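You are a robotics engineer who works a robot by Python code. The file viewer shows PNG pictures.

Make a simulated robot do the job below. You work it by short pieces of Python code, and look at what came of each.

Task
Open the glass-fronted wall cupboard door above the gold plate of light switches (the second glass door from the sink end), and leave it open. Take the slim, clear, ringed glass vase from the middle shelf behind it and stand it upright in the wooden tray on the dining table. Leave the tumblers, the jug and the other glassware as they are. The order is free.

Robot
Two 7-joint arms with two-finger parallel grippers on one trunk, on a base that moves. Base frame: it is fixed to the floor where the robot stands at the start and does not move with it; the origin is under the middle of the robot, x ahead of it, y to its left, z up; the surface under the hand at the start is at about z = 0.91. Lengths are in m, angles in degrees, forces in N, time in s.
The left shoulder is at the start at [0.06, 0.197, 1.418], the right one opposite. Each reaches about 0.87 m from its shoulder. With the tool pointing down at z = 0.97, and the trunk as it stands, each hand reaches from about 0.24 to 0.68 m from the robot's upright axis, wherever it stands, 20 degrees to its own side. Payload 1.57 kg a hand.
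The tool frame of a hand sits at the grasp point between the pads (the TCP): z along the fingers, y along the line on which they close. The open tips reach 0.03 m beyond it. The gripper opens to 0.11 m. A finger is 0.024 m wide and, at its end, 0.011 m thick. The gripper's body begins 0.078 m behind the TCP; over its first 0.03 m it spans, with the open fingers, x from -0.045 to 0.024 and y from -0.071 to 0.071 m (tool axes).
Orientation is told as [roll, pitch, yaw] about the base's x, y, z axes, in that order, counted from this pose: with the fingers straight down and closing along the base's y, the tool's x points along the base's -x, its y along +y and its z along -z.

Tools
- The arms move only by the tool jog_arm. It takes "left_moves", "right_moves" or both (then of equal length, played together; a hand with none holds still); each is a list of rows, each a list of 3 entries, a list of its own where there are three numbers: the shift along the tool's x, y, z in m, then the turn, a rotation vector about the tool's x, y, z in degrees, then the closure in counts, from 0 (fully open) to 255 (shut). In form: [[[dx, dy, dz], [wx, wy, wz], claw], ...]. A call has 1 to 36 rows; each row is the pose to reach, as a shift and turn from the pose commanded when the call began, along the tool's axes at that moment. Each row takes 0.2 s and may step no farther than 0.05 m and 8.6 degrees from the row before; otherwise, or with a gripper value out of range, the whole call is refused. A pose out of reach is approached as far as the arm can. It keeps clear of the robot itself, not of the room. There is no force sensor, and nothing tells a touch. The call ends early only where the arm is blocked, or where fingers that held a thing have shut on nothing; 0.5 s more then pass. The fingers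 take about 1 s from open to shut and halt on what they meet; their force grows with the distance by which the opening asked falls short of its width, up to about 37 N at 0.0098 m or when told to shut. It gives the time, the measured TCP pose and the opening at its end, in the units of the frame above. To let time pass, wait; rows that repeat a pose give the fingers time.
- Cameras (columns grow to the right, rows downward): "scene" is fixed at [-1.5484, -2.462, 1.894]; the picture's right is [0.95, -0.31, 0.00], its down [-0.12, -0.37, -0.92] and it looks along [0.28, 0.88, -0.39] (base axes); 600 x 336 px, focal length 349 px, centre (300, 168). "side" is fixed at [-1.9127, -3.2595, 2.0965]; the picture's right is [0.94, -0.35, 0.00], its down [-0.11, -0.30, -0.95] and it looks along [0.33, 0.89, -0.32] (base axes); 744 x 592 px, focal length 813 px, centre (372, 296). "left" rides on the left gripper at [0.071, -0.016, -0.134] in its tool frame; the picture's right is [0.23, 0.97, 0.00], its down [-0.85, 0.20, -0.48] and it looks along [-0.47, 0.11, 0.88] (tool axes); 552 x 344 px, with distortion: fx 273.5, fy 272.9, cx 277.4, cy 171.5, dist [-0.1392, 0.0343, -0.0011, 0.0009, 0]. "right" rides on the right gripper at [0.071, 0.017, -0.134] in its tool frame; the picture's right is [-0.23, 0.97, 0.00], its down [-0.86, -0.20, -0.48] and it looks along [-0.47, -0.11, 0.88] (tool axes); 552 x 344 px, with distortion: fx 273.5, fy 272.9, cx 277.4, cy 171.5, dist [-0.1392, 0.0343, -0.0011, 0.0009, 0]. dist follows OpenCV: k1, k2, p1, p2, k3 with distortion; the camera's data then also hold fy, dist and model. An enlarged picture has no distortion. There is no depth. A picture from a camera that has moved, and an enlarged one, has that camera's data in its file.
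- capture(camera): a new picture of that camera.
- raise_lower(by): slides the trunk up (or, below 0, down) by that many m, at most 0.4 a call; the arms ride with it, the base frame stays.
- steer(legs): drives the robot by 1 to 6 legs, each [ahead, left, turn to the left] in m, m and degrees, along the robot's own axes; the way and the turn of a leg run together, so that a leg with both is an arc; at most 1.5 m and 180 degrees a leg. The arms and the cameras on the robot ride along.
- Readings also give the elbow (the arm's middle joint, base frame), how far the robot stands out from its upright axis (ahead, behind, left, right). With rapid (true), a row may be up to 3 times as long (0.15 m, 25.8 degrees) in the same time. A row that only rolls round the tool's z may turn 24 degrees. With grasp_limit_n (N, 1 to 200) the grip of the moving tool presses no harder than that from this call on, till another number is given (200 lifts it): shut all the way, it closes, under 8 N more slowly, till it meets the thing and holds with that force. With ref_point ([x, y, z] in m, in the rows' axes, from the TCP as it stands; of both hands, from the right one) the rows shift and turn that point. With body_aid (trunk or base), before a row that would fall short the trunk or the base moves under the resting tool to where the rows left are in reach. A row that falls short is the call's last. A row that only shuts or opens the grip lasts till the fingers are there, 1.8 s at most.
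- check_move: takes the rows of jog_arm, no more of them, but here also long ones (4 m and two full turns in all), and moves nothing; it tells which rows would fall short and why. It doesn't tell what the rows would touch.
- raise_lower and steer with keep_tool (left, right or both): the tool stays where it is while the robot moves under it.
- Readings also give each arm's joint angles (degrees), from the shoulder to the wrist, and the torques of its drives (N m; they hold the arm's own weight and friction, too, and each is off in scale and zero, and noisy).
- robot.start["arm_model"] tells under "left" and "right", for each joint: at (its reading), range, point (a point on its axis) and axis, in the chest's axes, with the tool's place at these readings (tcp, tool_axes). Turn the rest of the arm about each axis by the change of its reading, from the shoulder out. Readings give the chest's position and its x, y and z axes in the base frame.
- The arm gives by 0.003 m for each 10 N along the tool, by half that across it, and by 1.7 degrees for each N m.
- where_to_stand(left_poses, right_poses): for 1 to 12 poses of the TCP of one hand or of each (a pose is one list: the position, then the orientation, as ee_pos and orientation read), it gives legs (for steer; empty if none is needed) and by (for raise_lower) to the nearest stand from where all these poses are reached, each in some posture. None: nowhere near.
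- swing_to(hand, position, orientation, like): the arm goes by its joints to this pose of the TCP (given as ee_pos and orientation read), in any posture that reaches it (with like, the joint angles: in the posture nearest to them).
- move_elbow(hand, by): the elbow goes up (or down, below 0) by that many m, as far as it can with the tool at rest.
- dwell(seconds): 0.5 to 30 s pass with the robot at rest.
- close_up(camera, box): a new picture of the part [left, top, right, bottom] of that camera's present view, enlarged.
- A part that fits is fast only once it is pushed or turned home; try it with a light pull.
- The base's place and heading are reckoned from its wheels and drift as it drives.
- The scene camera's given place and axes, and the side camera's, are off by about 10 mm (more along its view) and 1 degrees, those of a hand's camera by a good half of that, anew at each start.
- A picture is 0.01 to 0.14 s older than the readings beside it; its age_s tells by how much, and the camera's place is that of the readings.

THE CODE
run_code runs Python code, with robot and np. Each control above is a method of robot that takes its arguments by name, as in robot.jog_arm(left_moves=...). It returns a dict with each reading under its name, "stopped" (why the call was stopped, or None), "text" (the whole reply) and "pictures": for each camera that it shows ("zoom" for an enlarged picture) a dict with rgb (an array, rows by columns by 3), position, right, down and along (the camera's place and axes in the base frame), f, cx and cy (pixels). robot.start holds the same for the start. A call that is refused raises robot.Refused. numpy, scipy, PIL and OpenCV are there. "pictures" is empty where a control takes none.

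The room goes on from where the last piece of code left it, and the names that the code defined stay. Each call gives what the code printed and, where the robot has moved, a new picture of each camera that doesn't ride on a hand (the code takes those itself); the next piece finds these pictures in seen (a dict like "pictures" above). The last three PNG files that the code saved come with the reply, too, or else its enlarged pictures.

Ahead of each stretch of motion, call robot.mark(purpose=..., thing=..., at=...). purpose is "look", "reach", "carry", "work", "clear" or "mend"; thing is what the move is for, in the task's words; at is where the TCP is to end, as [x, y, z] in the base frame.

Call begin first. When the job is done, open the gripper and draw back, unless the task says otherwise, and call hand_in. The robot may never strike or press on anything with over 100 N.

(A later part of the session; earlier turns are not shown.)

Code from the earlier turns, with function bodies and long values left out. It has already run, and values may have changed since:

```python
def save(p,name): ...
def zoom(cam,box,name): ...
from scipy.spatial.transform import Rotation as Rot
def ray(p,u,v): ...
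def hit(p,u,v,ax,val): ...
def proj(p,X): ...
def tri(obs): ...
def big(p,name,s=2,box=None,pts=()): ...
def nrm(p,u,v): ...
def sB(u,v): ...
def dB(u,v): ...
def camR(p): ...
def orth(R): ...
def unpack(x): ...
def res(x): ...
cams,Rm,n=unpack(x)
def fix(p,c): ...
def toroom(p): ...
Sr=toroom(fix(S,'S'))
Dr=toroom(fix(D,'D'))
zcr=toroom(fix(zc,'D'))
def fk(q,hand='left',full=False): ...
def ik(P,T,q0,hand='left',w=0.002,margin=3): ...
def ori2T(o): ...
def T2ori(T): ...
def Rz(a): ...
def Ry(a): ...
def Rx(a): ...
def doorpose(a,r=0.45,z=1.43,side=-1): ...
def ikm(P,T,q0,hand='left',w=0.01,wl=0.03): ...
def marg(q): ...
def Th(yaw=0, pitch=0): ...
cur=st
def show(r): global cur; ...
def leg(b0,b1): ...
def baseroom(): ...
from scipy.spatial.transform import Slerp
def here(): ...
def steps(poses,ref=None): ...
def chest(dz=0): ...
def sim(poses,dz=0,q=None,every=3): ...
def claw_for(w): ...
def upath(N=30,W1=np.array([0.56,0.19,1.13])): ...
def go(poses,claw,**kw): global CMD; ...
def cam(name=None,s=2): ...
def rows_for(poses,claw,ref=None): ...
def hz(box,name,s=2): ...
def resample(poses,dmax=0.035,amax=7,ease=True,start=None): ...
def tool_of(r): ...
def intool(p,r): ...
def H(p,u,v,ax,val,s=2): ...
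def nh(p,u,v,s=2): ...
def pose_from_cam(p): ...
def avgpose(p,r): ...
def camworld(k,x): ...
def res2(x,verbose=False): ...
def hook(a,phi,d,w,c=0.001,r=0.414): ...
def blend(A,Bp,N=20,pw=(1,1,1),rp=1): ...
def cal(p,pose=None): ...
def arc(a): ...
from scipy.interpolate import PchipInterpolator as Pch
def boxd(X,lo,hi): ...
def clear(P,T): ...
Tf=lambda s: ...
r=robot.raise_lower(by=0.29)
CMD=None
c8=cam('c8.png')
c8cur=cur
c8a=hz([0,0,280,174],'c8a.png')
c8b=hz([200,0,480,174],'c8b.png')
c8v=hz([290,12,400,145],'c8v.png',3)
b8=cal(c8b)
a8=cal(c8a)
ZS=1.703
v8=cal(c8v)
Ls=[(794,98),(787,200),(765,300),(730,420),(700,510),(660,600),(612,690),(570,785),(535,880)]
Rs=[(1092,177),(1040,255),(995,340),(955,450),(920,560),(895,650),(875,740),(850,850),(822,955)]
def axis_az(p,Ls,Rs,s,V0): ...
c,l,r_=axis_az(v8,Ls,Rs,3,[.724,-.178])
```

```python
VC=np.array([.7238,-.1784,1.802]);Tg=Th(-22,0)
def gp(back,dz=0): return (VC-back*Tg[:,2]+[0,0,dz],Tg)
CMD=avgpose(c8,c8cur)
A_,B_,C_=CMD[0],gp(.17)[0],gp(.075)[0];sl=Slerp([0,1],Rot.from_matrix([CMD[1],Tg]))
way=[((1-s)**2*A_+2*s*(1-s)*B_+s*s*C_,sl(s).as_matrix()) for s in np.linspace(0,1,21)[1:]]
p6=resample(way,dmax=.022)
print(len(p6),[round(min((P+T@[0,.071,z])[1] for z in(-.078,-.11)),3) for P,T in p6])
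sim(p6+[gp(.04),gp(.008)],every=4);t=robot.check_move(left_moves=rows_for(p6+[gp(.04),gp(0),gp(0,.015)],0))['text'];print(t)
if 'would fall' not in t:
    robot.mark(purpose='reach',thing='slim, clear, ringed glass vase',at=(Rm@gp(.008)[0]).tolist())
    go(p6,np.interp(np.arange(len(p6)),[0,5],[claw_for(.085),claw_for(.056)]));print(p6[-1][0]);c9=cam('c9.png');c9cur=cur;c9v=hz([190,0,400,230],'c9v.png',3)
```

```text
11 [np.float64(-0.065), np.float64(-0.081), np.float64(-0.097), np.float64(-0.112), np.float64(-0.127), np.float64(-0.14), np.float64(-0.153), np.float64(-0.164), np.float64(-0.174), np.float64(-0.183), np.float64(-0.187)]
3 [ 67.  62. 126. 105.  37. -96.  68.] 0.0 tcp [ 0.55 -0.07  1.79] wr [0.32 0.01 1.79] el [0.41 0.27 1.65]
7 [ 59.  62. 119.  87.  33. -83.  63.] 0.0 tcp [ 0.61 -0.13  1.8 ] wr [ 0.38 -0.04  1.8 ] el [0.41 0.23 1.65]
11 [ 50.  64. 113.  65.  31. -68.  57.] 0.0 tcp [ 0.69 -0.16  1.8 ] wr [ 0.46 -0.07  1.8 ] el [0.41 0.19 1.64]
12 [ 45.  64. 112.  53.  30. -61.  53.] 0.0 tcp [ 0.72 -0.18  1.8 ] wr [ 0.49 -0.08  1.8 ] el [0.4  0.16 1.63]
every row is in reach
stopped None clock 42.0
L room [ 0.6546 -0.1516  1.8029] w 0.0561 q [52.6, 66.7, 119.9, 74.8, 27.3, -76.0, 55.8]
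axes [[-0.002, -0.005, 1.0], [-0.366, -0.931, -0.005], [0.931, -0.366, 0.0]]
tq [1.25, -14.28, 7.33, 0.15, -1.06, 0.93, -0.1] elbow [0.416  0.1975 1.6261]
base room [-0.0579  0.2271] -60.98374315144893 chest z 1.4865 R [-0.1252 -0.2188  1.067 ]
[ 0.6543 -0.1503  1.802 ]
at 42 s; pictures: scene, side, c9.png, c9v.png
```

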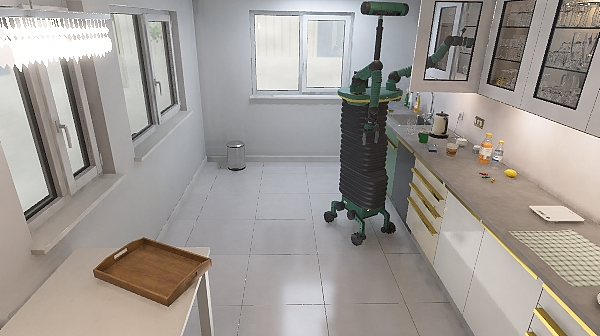

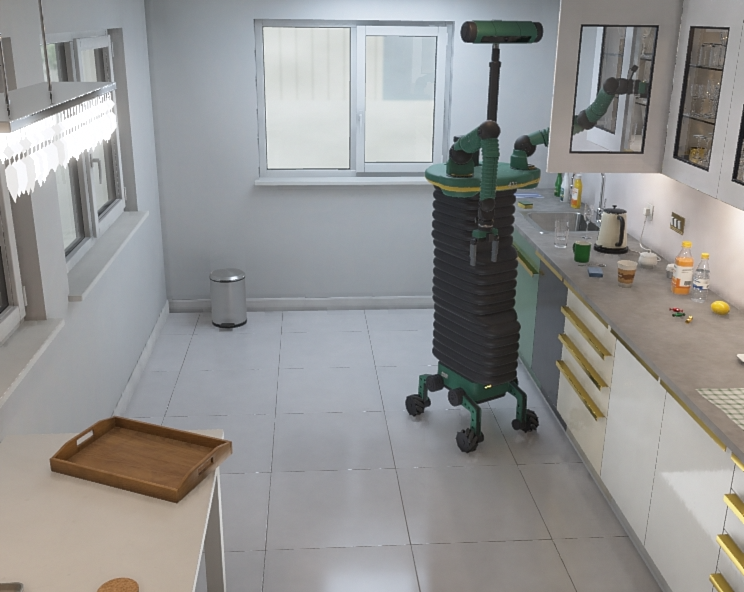

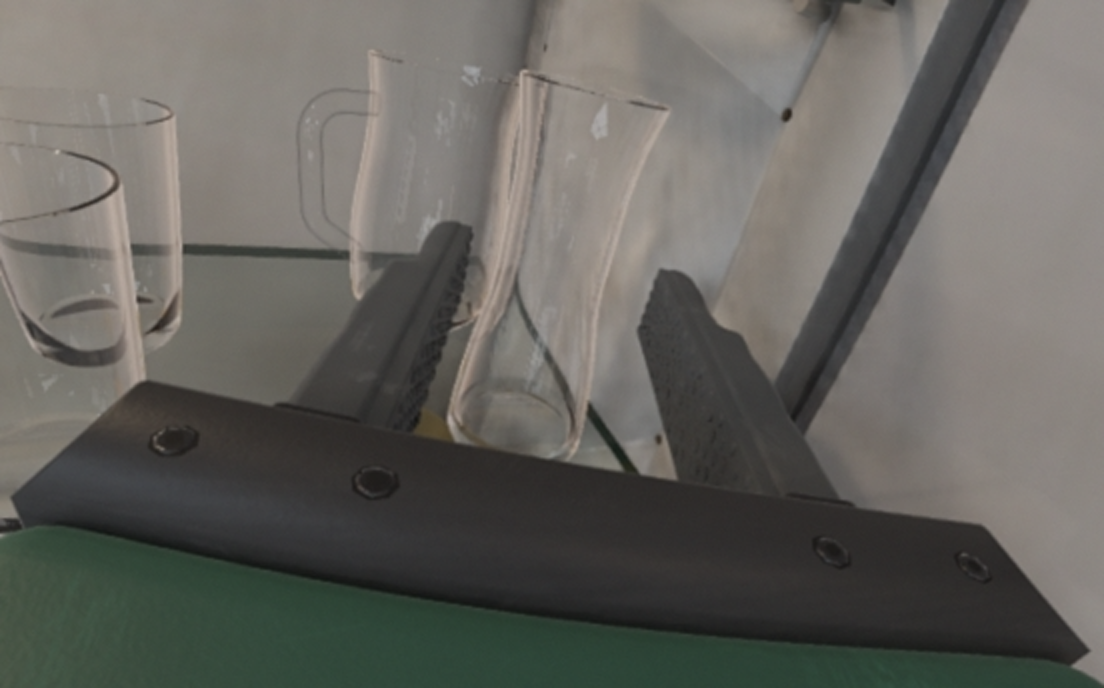

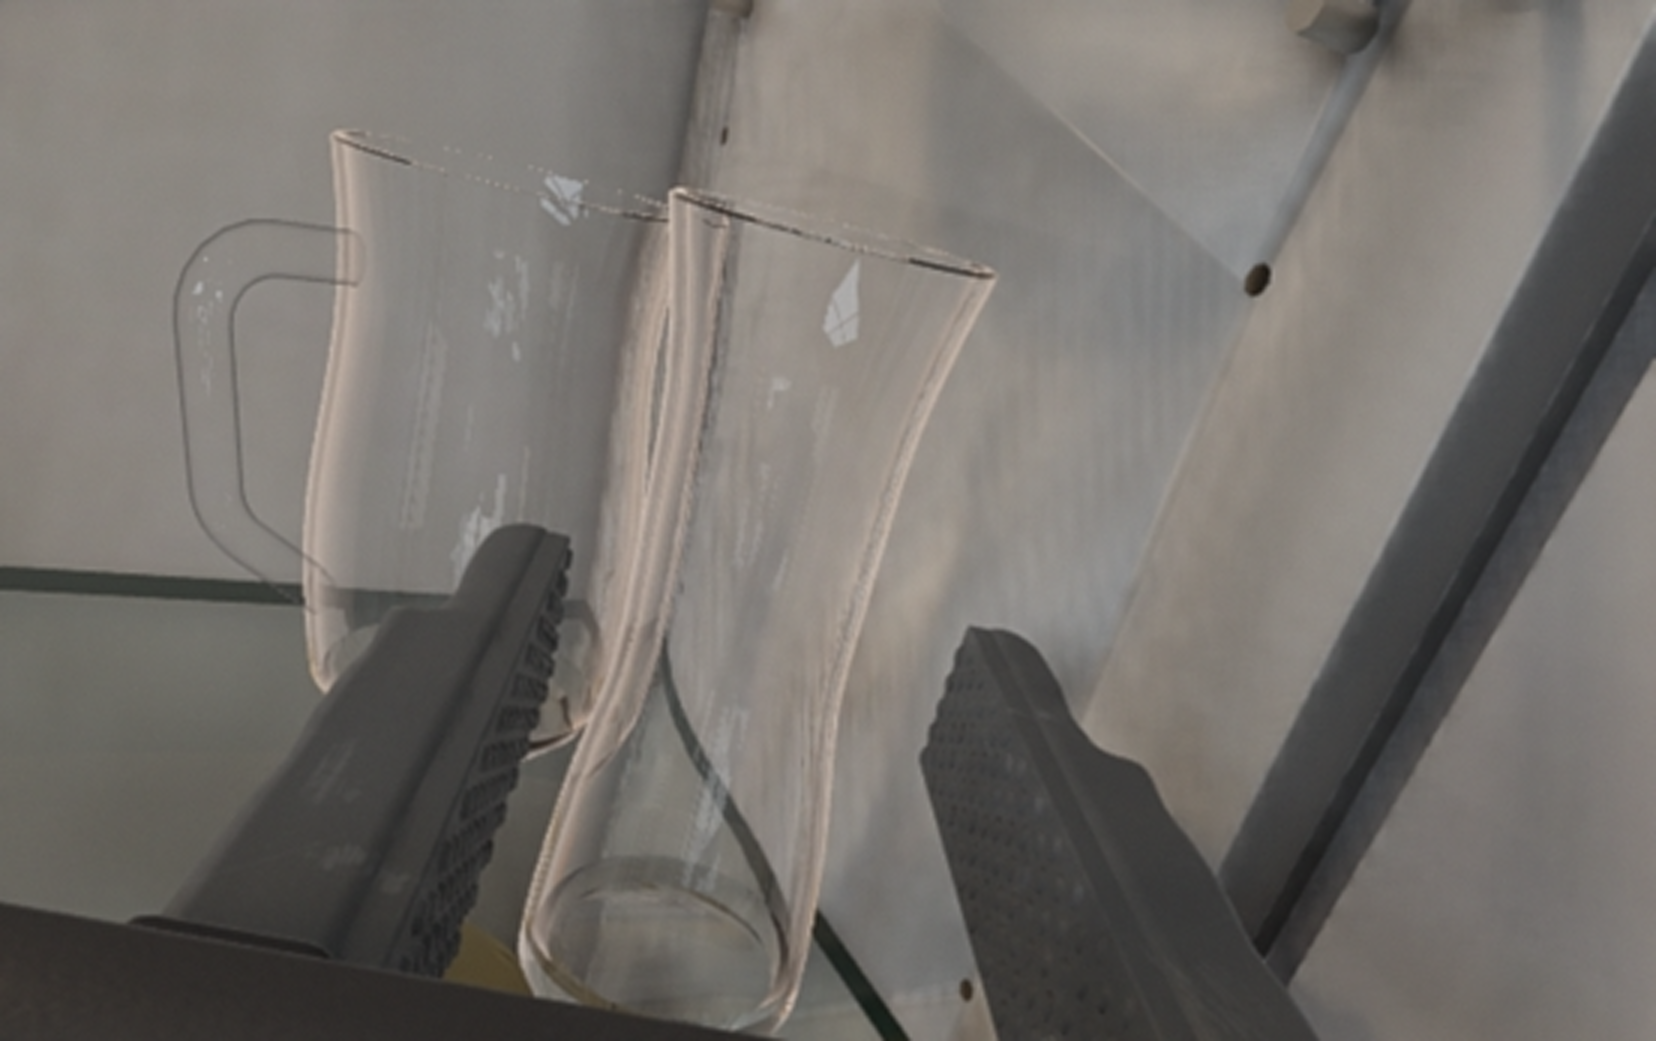

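```python
pose9=avgpose(c9v,c9cur);v9=cal(c9v,pose9);v8=cal(c8v,avgpose(c8v,c8cur));print(pose9[0])
L9=[(668,192),(668,320),(655,460),(630,590),(600,690),(570,770),(545,840),(520,940)]
R9=[(998,275),(940,390),(895,510),(865,620),(840,710),(830,800),(820,900),(797,1005)]
for U in (.712,.718,.724,.730):
    c8_,l8,r8=axis_az(v8,Ls,Rs,3,[U,-.178-(U-.724)*.66]);c9_,l9,r9=axis_az(v9,L9,R9,3,c8_)
    print(c8_,c9_,'waist',(l8[:,1].min()+r8[:,1].min()).round(4),(l9[:,1].min()+r9[:,1].min()).round(4),'top',l8[-1]+r8[-1],l9[-1]+r9[-1],'base',l8[0]+r8[0],l9[0]+r9[0],'tool',pose9[1].T@(np.r_[c9_,1.802]-pose9[0]))
print(np.c_[l9,r9])
f3=lambda u,v:((u+.5)/3-.5,(v+.5)/3-.5)
print(tri([(v8,*f3(1333,178)),(v9,*f3(1258,279))]),tri([(v8,*f3(1002,942)),(v9,*f3(966,990))]),tri([(v8,*f3(707,86)),(v9,*f3(724,134))]))
print('panel edge',H(v9,1220,872,0,.645,3),H(v9,1650,25,0,.645,3),'door',H(v9,1292,985,0,.6236,3),H(v9,1652,362,0,.6236,3))
```

```text
[ 0.655  -0.1509  1.8027]
[ 0.7117 -0.1706] [ 0.7108 -0.1724] waist 0.0388 0.0393 top [3.7101 0.0504] [3.7144 0.0492] base [3.4323 0.0585] [3.4414 0.0574] tool [-0.0007 -0.0005  0.0598]
[ 0.7177 -0.1745] [ 0.7172 -0.1756] waist 0.0396 0.0409 top [3.7109 0.0514] [3.7137 0.0511] base [3.4279 0.0596] [3.4303 0.0596] tool [-0.0007  0.0001  0.0669]
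[ 0.7237 -0.1785] [ 0.7236 -0.1787] waist 0.0403 0.0424 top [3.7117 0.0523] [3.713  0.0529] base [3.4236 0.0607] [3.4191 0.0618] tool [-0.0007  0.0006  0.074 ]
[ 0.7297 -0.1824] [ 0.73   -0.1819] waist 0.041 0.0439 top [3.7125 0.0533] [3.7122 0.0548] base [3.4192 0.0618] [3.4079 0.064 ] tool [-0.0007  0.0012  0.0811]
[[1.7037 0.0314 1.7042 0.0325]
 [1.7307 0.0297 1.7324 0.0303]
 [1.7483 0.0272 1.7558 0.026 ]
 [1.7672 0.0242 1.7753 0.0227]
 [1.7887 0.0221 1.7943 0.0223]
 [1.8136 0.022  1.8156 0.0218]
 [1.8371 0.0243 1.8371 0.0233]
 [1.8558 0.028  1.8564 0.0269]]
(array([ 0.6923, -0.234 ,  1.8651]), [array([ 1.4, -0.3]), array([-1.5,  0.2])]) (array([ 0.6882, -0.231 ,  1.7267]), [array([0.7, 0.2]), array([-0.7, -0.2])]) (array([ 0.9075, -0.2261,  1.8643]), [array([-0.1, -0.9]), array([0.1, 0.7])])
panel edge [ 0.645  -0.2281  1.7881] [ 0.645  -0.2263  1.8976] door [ 0.6236 -0.2238  1.7848] [ 0.6236 -0.2223  1.8677]
at 42 s; pictures: none, as the robot has not moved
```

```python
CMD=pose9;Pq,Tq=pose9
p7=[(Pq+Tq@[0,0,d],Tq) for d in (.006,.018,.032,.045,.056,.062)]
r=go(p7+[p7[-1]],[claw_for(.056)]*6+[255],grasp_limit_n=15);print(r['text'][:300])
c10=cam('c10.png');c10cur=cur
```

```text
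stopped None clock 44.6
L room [ 0.7127 -0.176   1.8052] w 0.0409 q [44.7, 66.0, 116.4, 54.8, 26.8, -63.6, 50.8]
axes [[0.001, -0.002, 1.0], [-0.371, -0.929, -0.001], [0.929, -0.371, -0.001]]
tq [0.22, -15.76, 5.49, 1.03, -0.71, 0.8, -0.1] elbow [0.403  0.1586 1.6281]
base room [-0.0579  0.2271] -60.98374315144893 chest z 1.4865 R [-0.1253 -0.2185  1.0672]
clock: 44.6
left_ee_pos: [0.6339, -0.3702, 1.8052]
left_orientation: [-39.4, 89.9, 102.4]
left_gripper_width: 0.0409
left_joint angles: [44.7, 66.0, 116.4, 54.8, 26.8, -63.6, 50.8]
left_joint torques: [0.22, -15.76, 5.49, 1.03, -0.71, 0.8, -0.1]
left_elbow: [0.4314, 0.0382, 1.6281]
right_ee_pos: [-0
at 45 s; pictures: scene, side, c10.png
```

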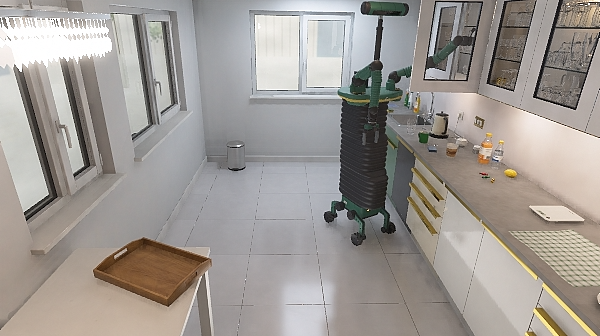

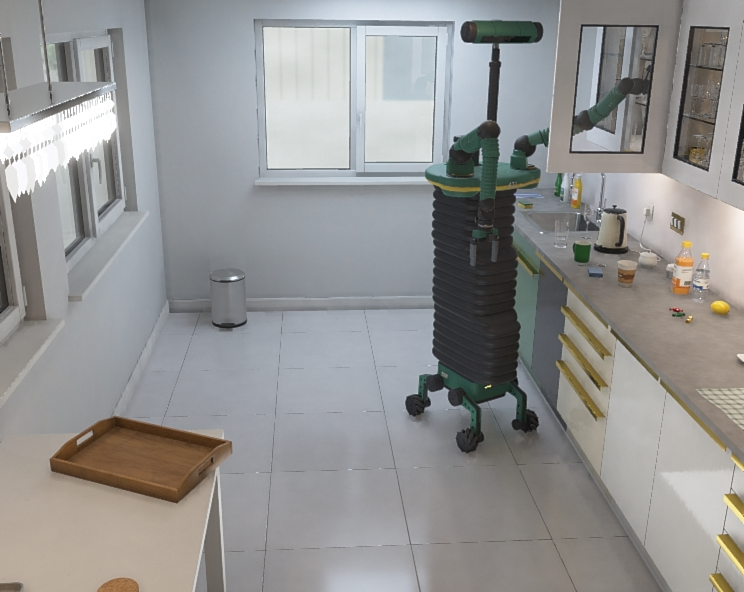

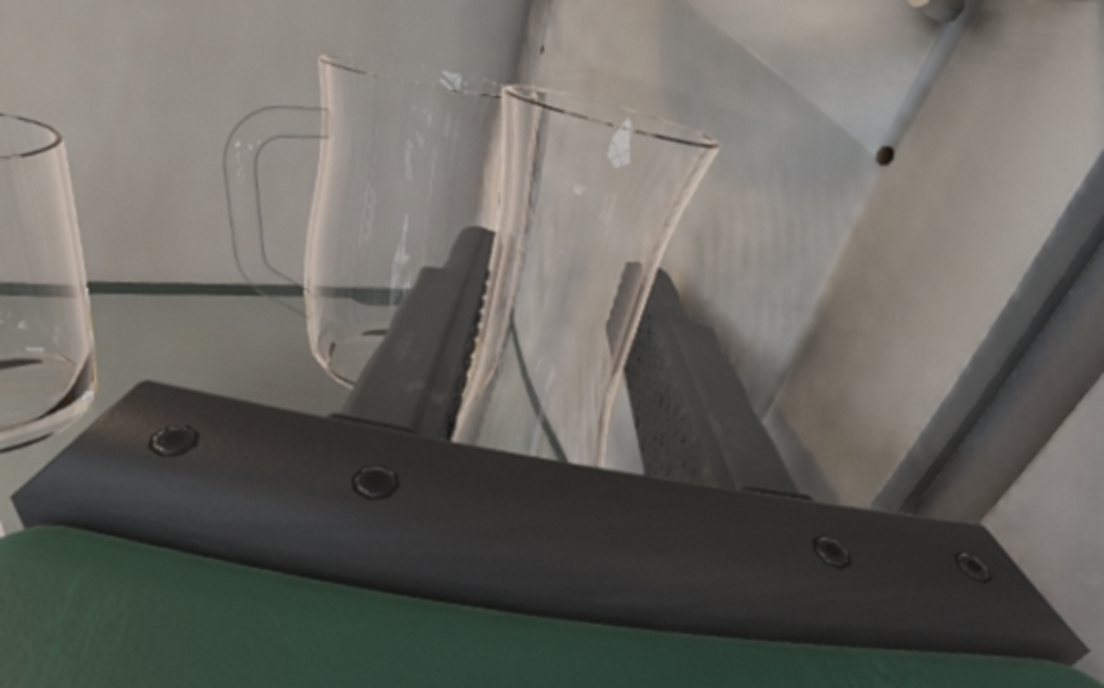

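```python
Pg,Tq=CMD;ZG=(avgpose(c10,c10cur)[0][2]+Pg[2])/2;print('grasp z',ZG)
up=np.array([0,0,1.])
pa=[(Pg+.004*up,Tq),(Pg+.011*up+Tq@[0,-.001,-.002],Tq),(Pg+.014*up+Tq@[0,-.003,-.012],Tq)]
Pp=Pch([0,.2,.4,.7,1],[pa[-1][0],Pg+.014*up+Tq@[0,-.008,-.095],Pg+.008*up+Tq@[0,-.012,-.175],[.50,-.08,1.72],[.485,-.075,1.60]])
way=[(Pp(s),Rz(-12*max(0,(s-.3)/.7))@Tq) for s in np.linspace(0,1,41)[1:]]
p8=pa+resample(way,dmax=.028,start=pa[-1]);print(len(p8),steps(p8));print(np.array([p[0] for p in p8]).round(3).T)
sim(p8,every=4);t=robot.check_move(left_moves=rows_for(p8,255))['text'];print(t)
if 'would fall' not in t:
    robot.mark(purpose='carry',thing='slim, clear, ringed glass vase',at=(Rm@[-1.44,-1.37,.86]).tolist())
    go(p8,255);c11=cam('c11.png')
    zm=zoom('scene',[80,225,225,315],'zm.png');big(zm,'zm.png',2);zn=zoom('side',[40,390,245,530],'zn.png');big(zn,'zn.png',2)
```

```text
grasp z 1.803594904517522
19 (np.float64(0.026420542043228426), np.float64(1.4455677987644295))
[[ 0.713  0.711  0.703  0.691  0.667  0.643  0.619  0.595  0.571  0.547
   0.529  0.516  0.507  0.499  0.494  0.49   0.487  0.485  0.485]
 [-0.174 -0.172 -0.167 -0.161 -0.15  -0.138 -0.127 -0.116 -0.105 -0.095
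  -0.089 -0.085 -0.082 -0.08  -0.078 -0.077 -0.076 -0.075 -0.075]
 [ 1.807  1.814  1.817  1.817  1.817  1.817  1.817  1.816  1.813  1.808
   1.79   1.767  1.743  1.718  1.692  1.666  1.64   1.613  1.6  ]]
3 [ 47.  65. 118.  60.  28. -68.  51.] 0.0 tcp [ 0.69 -0.16  1.82] wr [ 0.46 -0.07  1.82] el [0.41 0.17 1.63]
7 [ 58.  65. 124.  88.  31. -87.  58.] 0.0 tcp [ 0.59 -0.12  1.82] wr [ 0.37 -0.03  1.82] el [0.42 0.23 1.64]
11 [ 67.  66. 128. 112.  37. -96.  68.] 0.0 tcp [ 0.52 -0.09  1.77] wr [0.3  0.02 1.77] el [0.42 0.27 1.63]
15 [ 75.  73. 121. 132.  33. -95.  80.] 0.0 tcp [ 0.49 -0.08  1.67] wr [0.28 0.05 1.67] el [0.44 0.31 1.6 ]
18 [ 77.  78. 112. 141.  24. -94.  86.] 0.0 tcp [ 0.48 -0.08  1.6 ] wr [0.28 0.06 1.6 ] el [0.45 0.32 1.57]
every row is in reach
stopped None clock 49.0
L room [ 0.4864 -0.0748  1.6014] w 0.0409 q [76.3, 83.5, 114.3, 141.2, 22.2, -95.6, 80.4]
axes [[0.001, 0.001, 1.0], [-0.558, -0.83, 0.002], [0.83, -0.558, -0.0]]
tq [0.37, -11.11, 8.38, -1.81, -1.63, 0.35, -0.07] elbow [0.4493 0.3186 1.5386]
base room [-0.0579  0.2271] -60.98374315144893 chest z 1.487 R [-0.1248 -0.2184  1.067 ]
at 49 s; pictures: scene, side, c11.png, zm.png, zn.png
```

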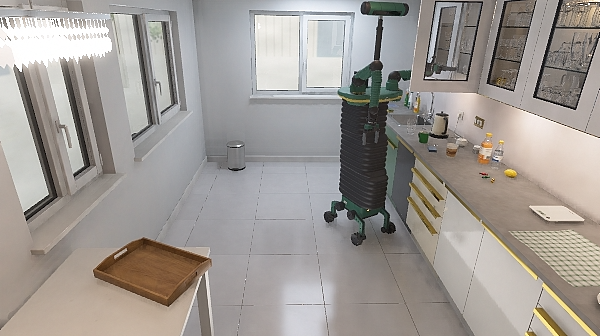

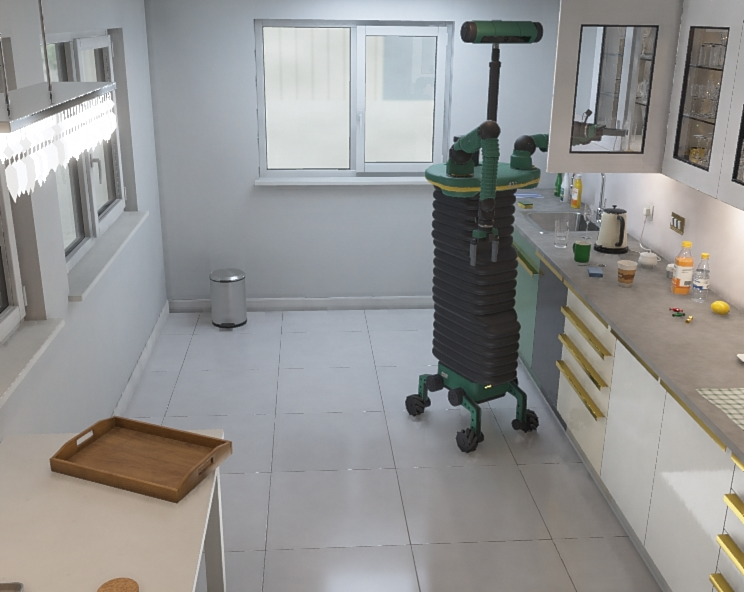

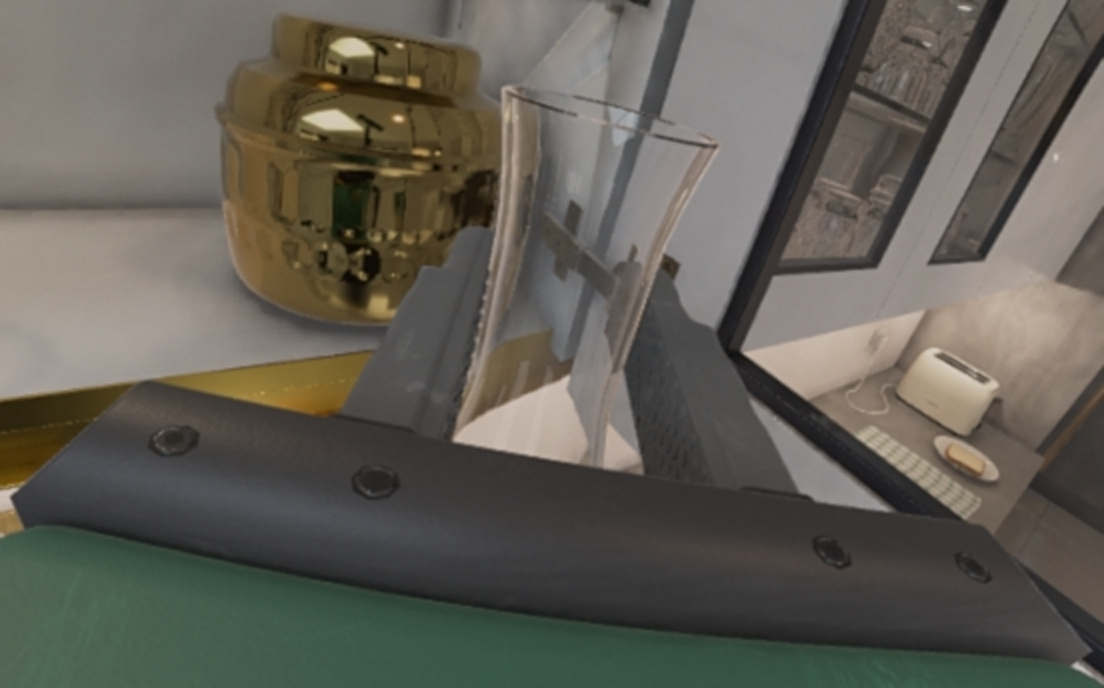

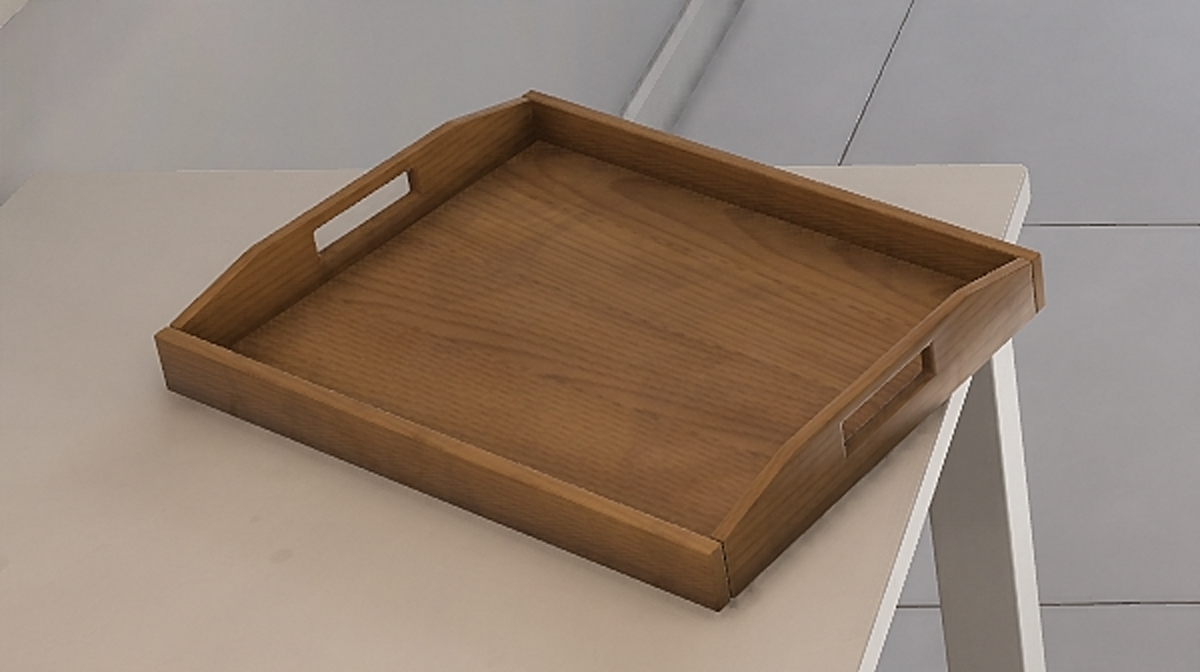

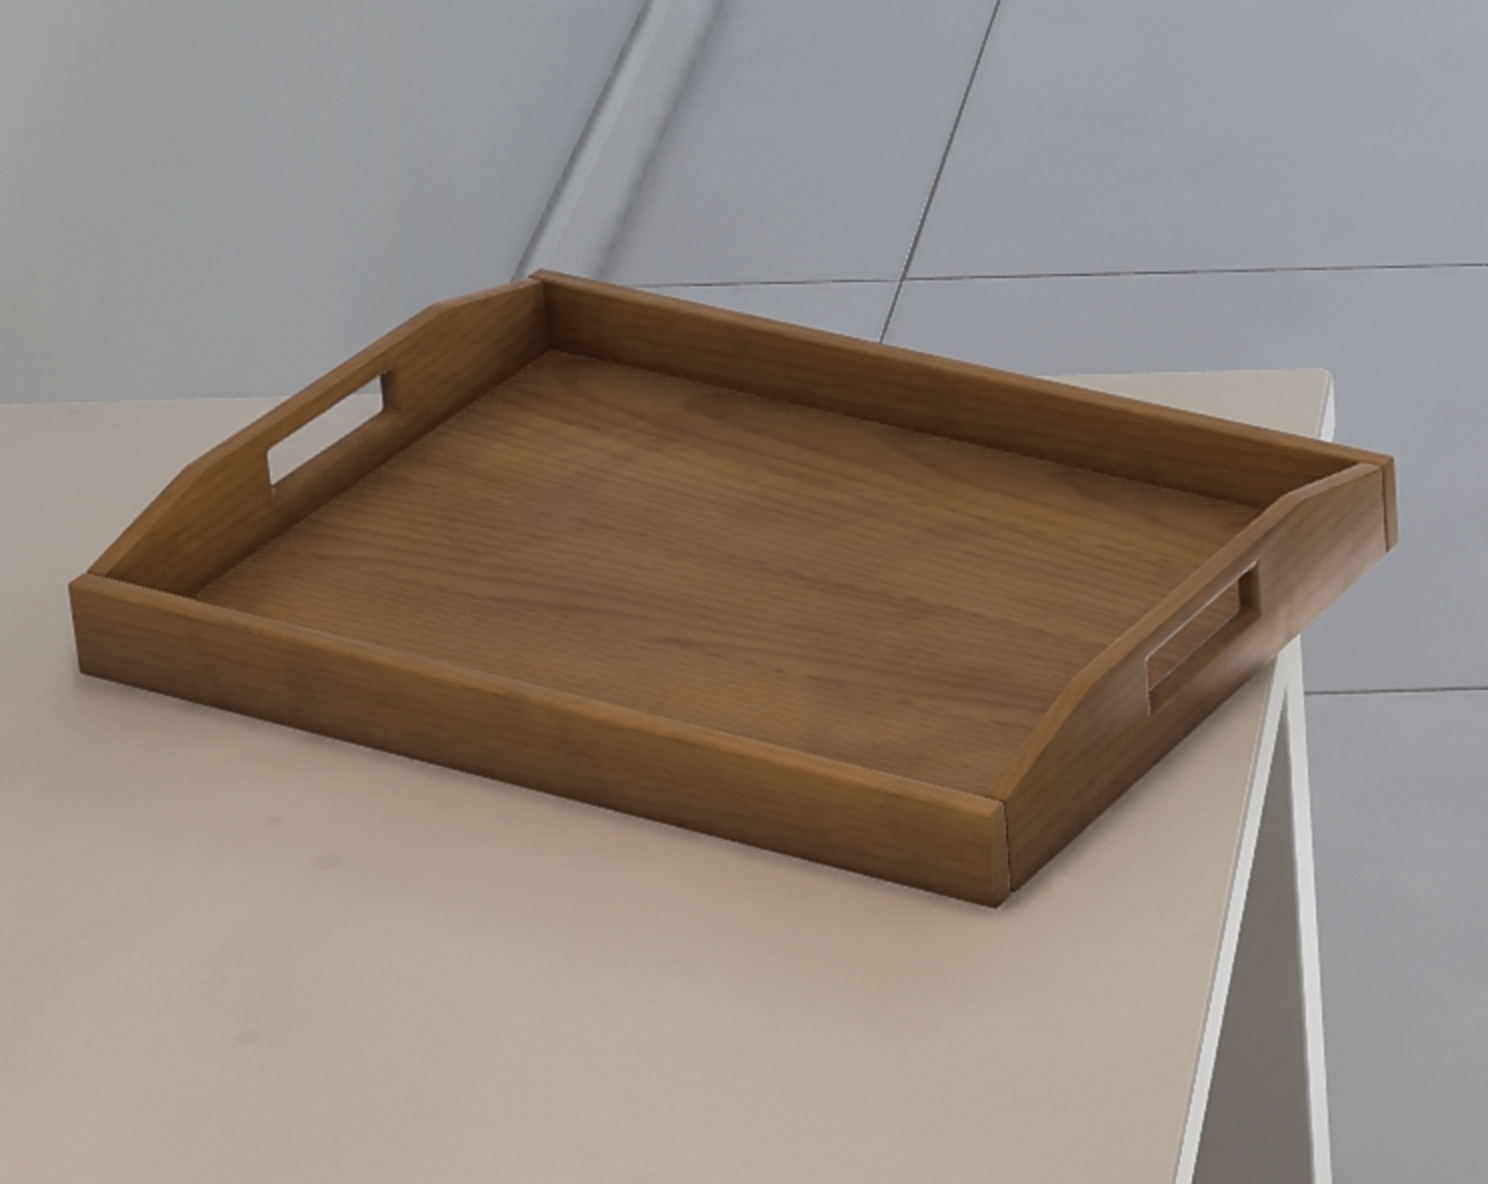

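```python
zmr=toroom(fix(zm,'S'));znr=toroom(fix(zn,'D'));f2=lambda u,v:((u+.5)/2-.5,(v+.5)/2-.5)
TR=dict(farL=((531,90),(540,268)),floorL=((538,140),(550,348)),farR=((1040,253),(1393,458)),farRb=((1045,305),(1398,543)),nearL=((154,336),(68,584)),nearLb=((167,389),(80,673)),nearRb=((719,611),(997,907)),nearRs=((723,542),(1003,801)),table=((1024,164),(1327,369)),hump=((447,121),(436,303)),hole=((408,171),(382,373)))
TX={}
for k,(a,b) in TR.items(): TX[k],e=tri([(zmr,*f2(*a)),(znr,*f2(*b))]);print(k,TX[k],e)
print('lamp',tri([(Sr,275/2.5,35/2.5),(Dr,232/2,165/2)]));print('sill',tri([(Sr,317/2.5,433/2.5),(Dr,128/2,638/2)]))
def basepath(b0,lg,N=20):
    out=[];b=np.array(b0,float)
    for i in range(N):
        b=b+np.r_[(Rz(b[2]+lg[2]/N/2)@[lg[0]/N,lg[1]/N,0])[:2],lg[2]/N];out.append(b)
    return out
b0=baseroom();b1=np.array([-1.10,-0.70,-130.]);lg=leg(b0,b1);print(lg,np.hypot(*lg[:2]))
def rel(X): return Rz(-b0[2])@(np.array(X)-[b0[0],b0[1],0])
for b in basepath(b0,lg)[1::2]:
    f=lambda X:(Rz(b[2])@X+[b[0],b[1],0])[:2].round(2)
    print(b.round(2),'vase',f(rel(CMD[0])),'elb',f(rel([.449,.319,1.5])),'head',f(np.array([.1,.17,0])),'wheels',f(np.array([.29,.24,0])),f(np.array([-.29,.24,0])),'R',f(np.array([.357,-.275,0])))
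def back(P,T): M=Rz(b0[2]-b1[2]);return M@(np.array(P)-[b1[0],b1[1],0])+[b0[0],b0[1],0],M@T
tp=back([-1.436,-1.36,.86],Th(-116));sp=(CMD[0]+[0,0,-.37],CMD[1])
sim(blend(sp,tp,12),dz=-.37)
print(robot.check_move(left_moves=rows_for([(P+[0,0,.37],T) for P,T in blend(sp,tp,12)],255))['text'])
```

```text
farL [-1.5792 -1.1364  0.7923] [array([0.6, 0.8]), array([-0.9, -1.2])]
floorL [-1.5754 -1.1475  0.7561] [array([0.6, 0.7]), array([-0.9, -1.2])]
farR [-1.1686 -1.3291  0.7878] [array([1. , 0.8]), array([-1.6, -1.2])]
farRb [-1.1681 -1.3308  0.7461] [array([1. , 0.8]), array([-1.6, -1.2])]
nearL [-1.7143 -1.4115  0.7902] [array([0.7, 0.9]), array([-1. , -1.4])]
nearLb [-1.7146 -1.4112  0.7474] [array([0.9, 1.2]), array([-1.4, -1.8])]
nearRb [-1.3023 -1.6086  0.7466] [array([1.2, 0.9]), array([-1.7, -1.3])]
nearRs [-1.2986 -1.5975  0.7878] [array([0.9, 0.8]), array([-1.3, -1.1])]
table [-1.2153 -1.1669  0.7458] [array([1. , 0.9]), array([-1.6, -1.4])]
hump [-1.609  -1.2055  0.8117] [array([0.8, 1.1]), array([-1.3, -1.8])]
hole [-1.6265 -1.2377  0.7931] [array([0.5, 0.6]), array([-0.7, -1. ])]
lamp (array([-1.4007, -1.4691,  1.9146]), [array([-0.1,  0.3]), array([ 0.1, -0.4])])
sill (array([-1.8957, -0.5373,  0.9183]), [array([0., 0.]), array([-0., -0.])])
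[1.087098412908964, -1.0084218308102832, -69.01625684855108] 1.4828005760060765
[ -0.1    0.09 -67.89] vase [ 0.4  -0.28] elb [0.41 0.12] head [0.09 0.06] wheels [ 0.23 -0.09] [0.01 0.44] R [-0.22 -0.35]
[ -0.16  -0.05 -74.79] vase [ 0.29 -0.47] elb [ 0.35 -0.08] head [ 0.03 -0.1 ] wheels [ 0.14 -0.27] [-0.01  0.29] R [-0.33 -0.47]
[ -0.24  -0.18 -81.69] vase [ 0.16 -0.65] elb [ 0.27 -0.27] head [-0.06 -0.25] wheels [ 0.04 -0.43] [-0.04  0.15] R [-0.46 -0.57]
[ -0.33  -0.29 -88.59] vase [ 0.01 -0.81] elb [ 0.16 -0.45] head [-0.16 -0.39] wheels [-0.08 -0.58] [-0.1  0. ] R [-0.6  -0.66]
[ -0.44  -0.4  -95.49] vase [-0.16 -0.95] elb [ 0.03 -0.61] head [-0.28 -0.51] wheels [-0.22 -0.71] [-0.17 -0.13] R [-0.74 -0.73]
[  -0.55   -0.49 -102.39] vase [-0.34 -1.08] elb [-0.11 -0.76] head [-0.41 -0.62] wheels [-0.38 -0.82] [-0.25 -0.26] R [-0.9  -0.78]
[  -0.68   -0.57 -109.3 ] vase [-0.54 -1.17] elb [-0.27 -0.88] head [-0.55 -0.72] wheels [-0.55 -0.92] [-0.36 -0.37] R [-1.06 -0.81]
[  -0.81   -0.63 -116.2 ] vase [-0.75 -1.25] elb [-0.45 -0.99] head [-0.7  -0.79] wheels [-0.73 -0.99] [-0.47 -0.47] R [-1.22 -0.83]
[  -0.95   -0.67 -123.1 ] vase [-0.97 -1.29] elb [-0.64 -1.08] head [-0.87 -0.85] wheels [-0.91 -1.05] [-0.6  -0.56] R [-1.38 -0.82]
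[  -1.1   -0.7 -130. ] vase [-1.19 -1.32] elb [-0.83 -1.14] head [-1.03 -0.89] wheels [-1.1  -1.08] [-0.73 -0.63] R [-1.54 -0.8 ]
2 [ 66.  88.  93. 137.   4. -95.  89.] 0.0 tcp [ 0.47 -0.14  1.14] wr [0.28 0.01 1.14] el [0.46 0.26 1.13]
5 [ 57.  95.  79. 126. -10. -91.  96.] 0.0 tcp [ 0.46 -0.2   1.04] wr [ 0.28 -0.04  1.04] el [0.45 0.21 1.08]
8 [ 47. 103.  71. 108. -20. -84. 104.] 0.0 tcp [ 0.45 -0.26  0.95] wr [ 0.27 -0.09  0.95] el [0.43 0.16 1.04]
11 [ 34. 111.  67.  85. -27. -75. 114.] 0.0 tcp [ 0.44 -0.32  0.86] wr [ 0.27 -0.15  0.86] el [0.39 0.11 0.99]
every row is in reach
at 49 s; pictures: scene, side
```

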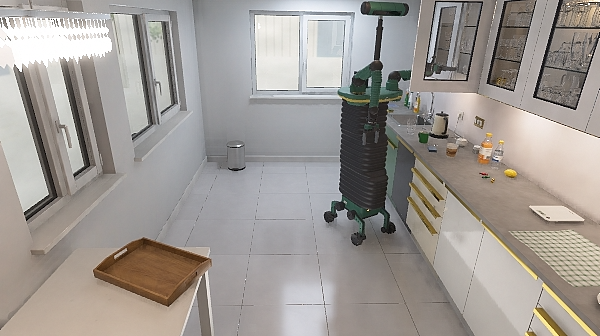

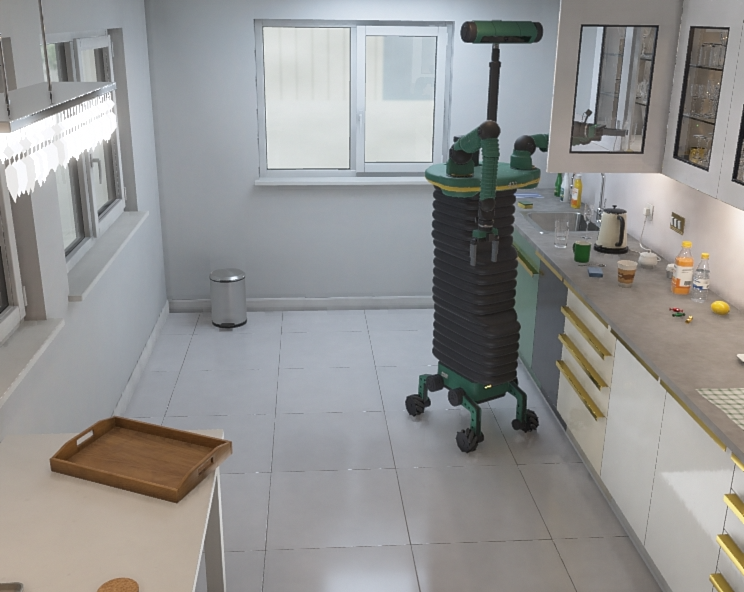

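```python
r=robot.raise_lower(by=-0.38);show(r);CMD=None
if r['stopped'] is None and here()[0][2]<1.26:
    lg=leg(baseroom(),[-1.14,-0.66,-130.]);print(lg)
    r=robot.steer(legs=[lg]);show(r)
    c12=cam('c12.png');c12cur=cur
```

```text
stopped None clock 54.0
L room [ 0.4863 -0.0744  1.2223] w 0.0409 q [76.3, 83.5, 114.3, 141.3, 22.2, -95.4, 80.4]
axes [[0.0, 0.003, 1.0], [-0.559, -0.829, 0.003], [0.829, -0.559, 0.002]]
tq [0.57, -9.9, 7.96, -1.02, -1.79, 0.34, -0.02] elbow [0.4499 0.3177 1.1583]
base room [-0.0579  0.2271] -60.98374315144893 chest z 1.1068 R [-0.1256 -0.2182  0.6897]
[1.048838730660751, -1.0548211236186564, -69.01625684855108]
stopped None clock 61.6
L room [-1.2263 -1.271   1.2209] w 0.0409 q [76.3, 83.5, 114.1, 141.3, 22.1, -95.5, 80.5]
axes [[0.002, -0.0, 1.0], [-0.974, 0.225, 0.002], [-0.225, -0.974, 0.0]]
tq [0.78, -10.01, 8.11, -1.62, -1.73, 0.44, -0.09] elbow [-0.8763 -1.0964  1.1558]
base room [-1.1437 -0.6572] -130.1837431514489 chest z 1.1077 R [-1.5808 -0.7525  0.6897]
at 62 s; pictures: scene, side, c12.png
```

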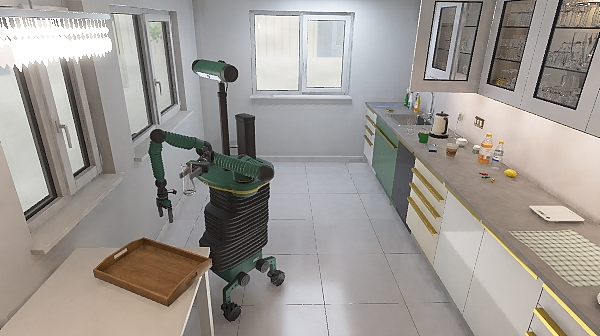

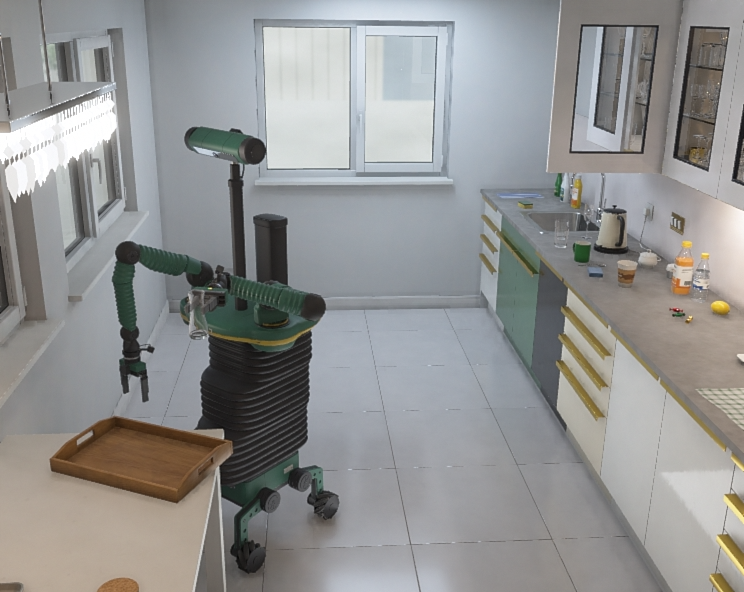

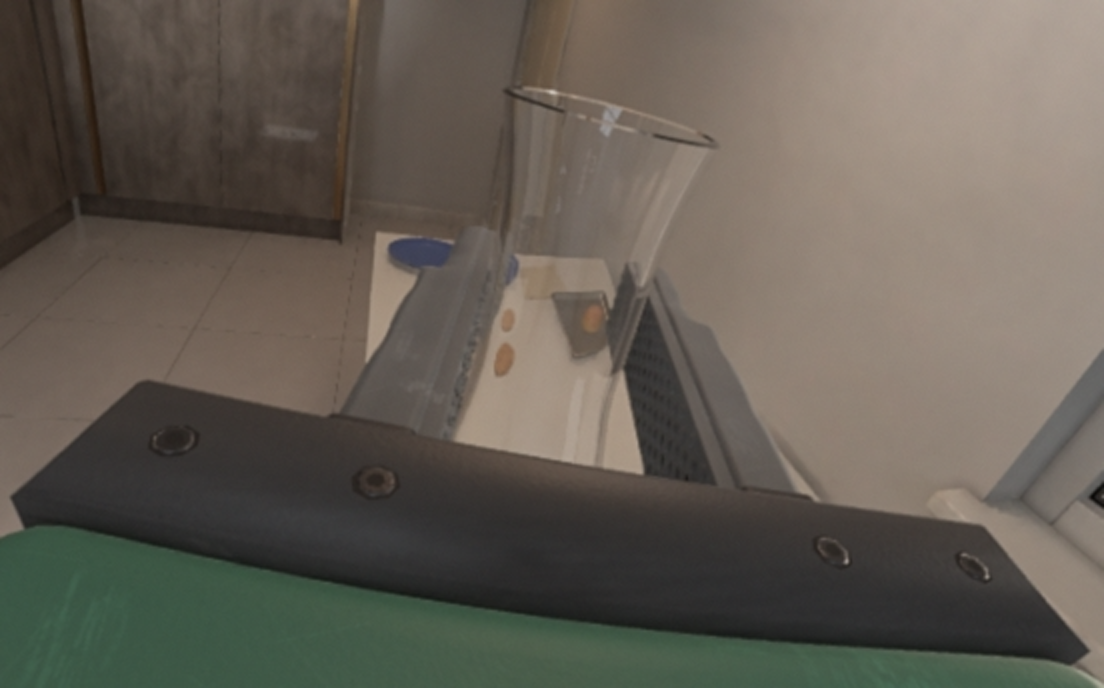

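```python
P,T=avgpose(c12,c12cur)
pts=[P+T@[0,.026,.03],P+T@[0,-.026,.03],P+T@[-.1005,0,.009],P+T@[.0525,0,.009]]
zo=toroom(fix(zoom('scene',[165,150,220,205],'zo.png'),'S'));big(zo,'zo.png',2,pts=pts)
zp=toroom(fix(zoom('side',[160,260,260,350],'zp.png'),'D'));big(zp,'zp.png',2,pts=pts)
```

```text
at 62 s; pictures: zo.png, zp.png
```

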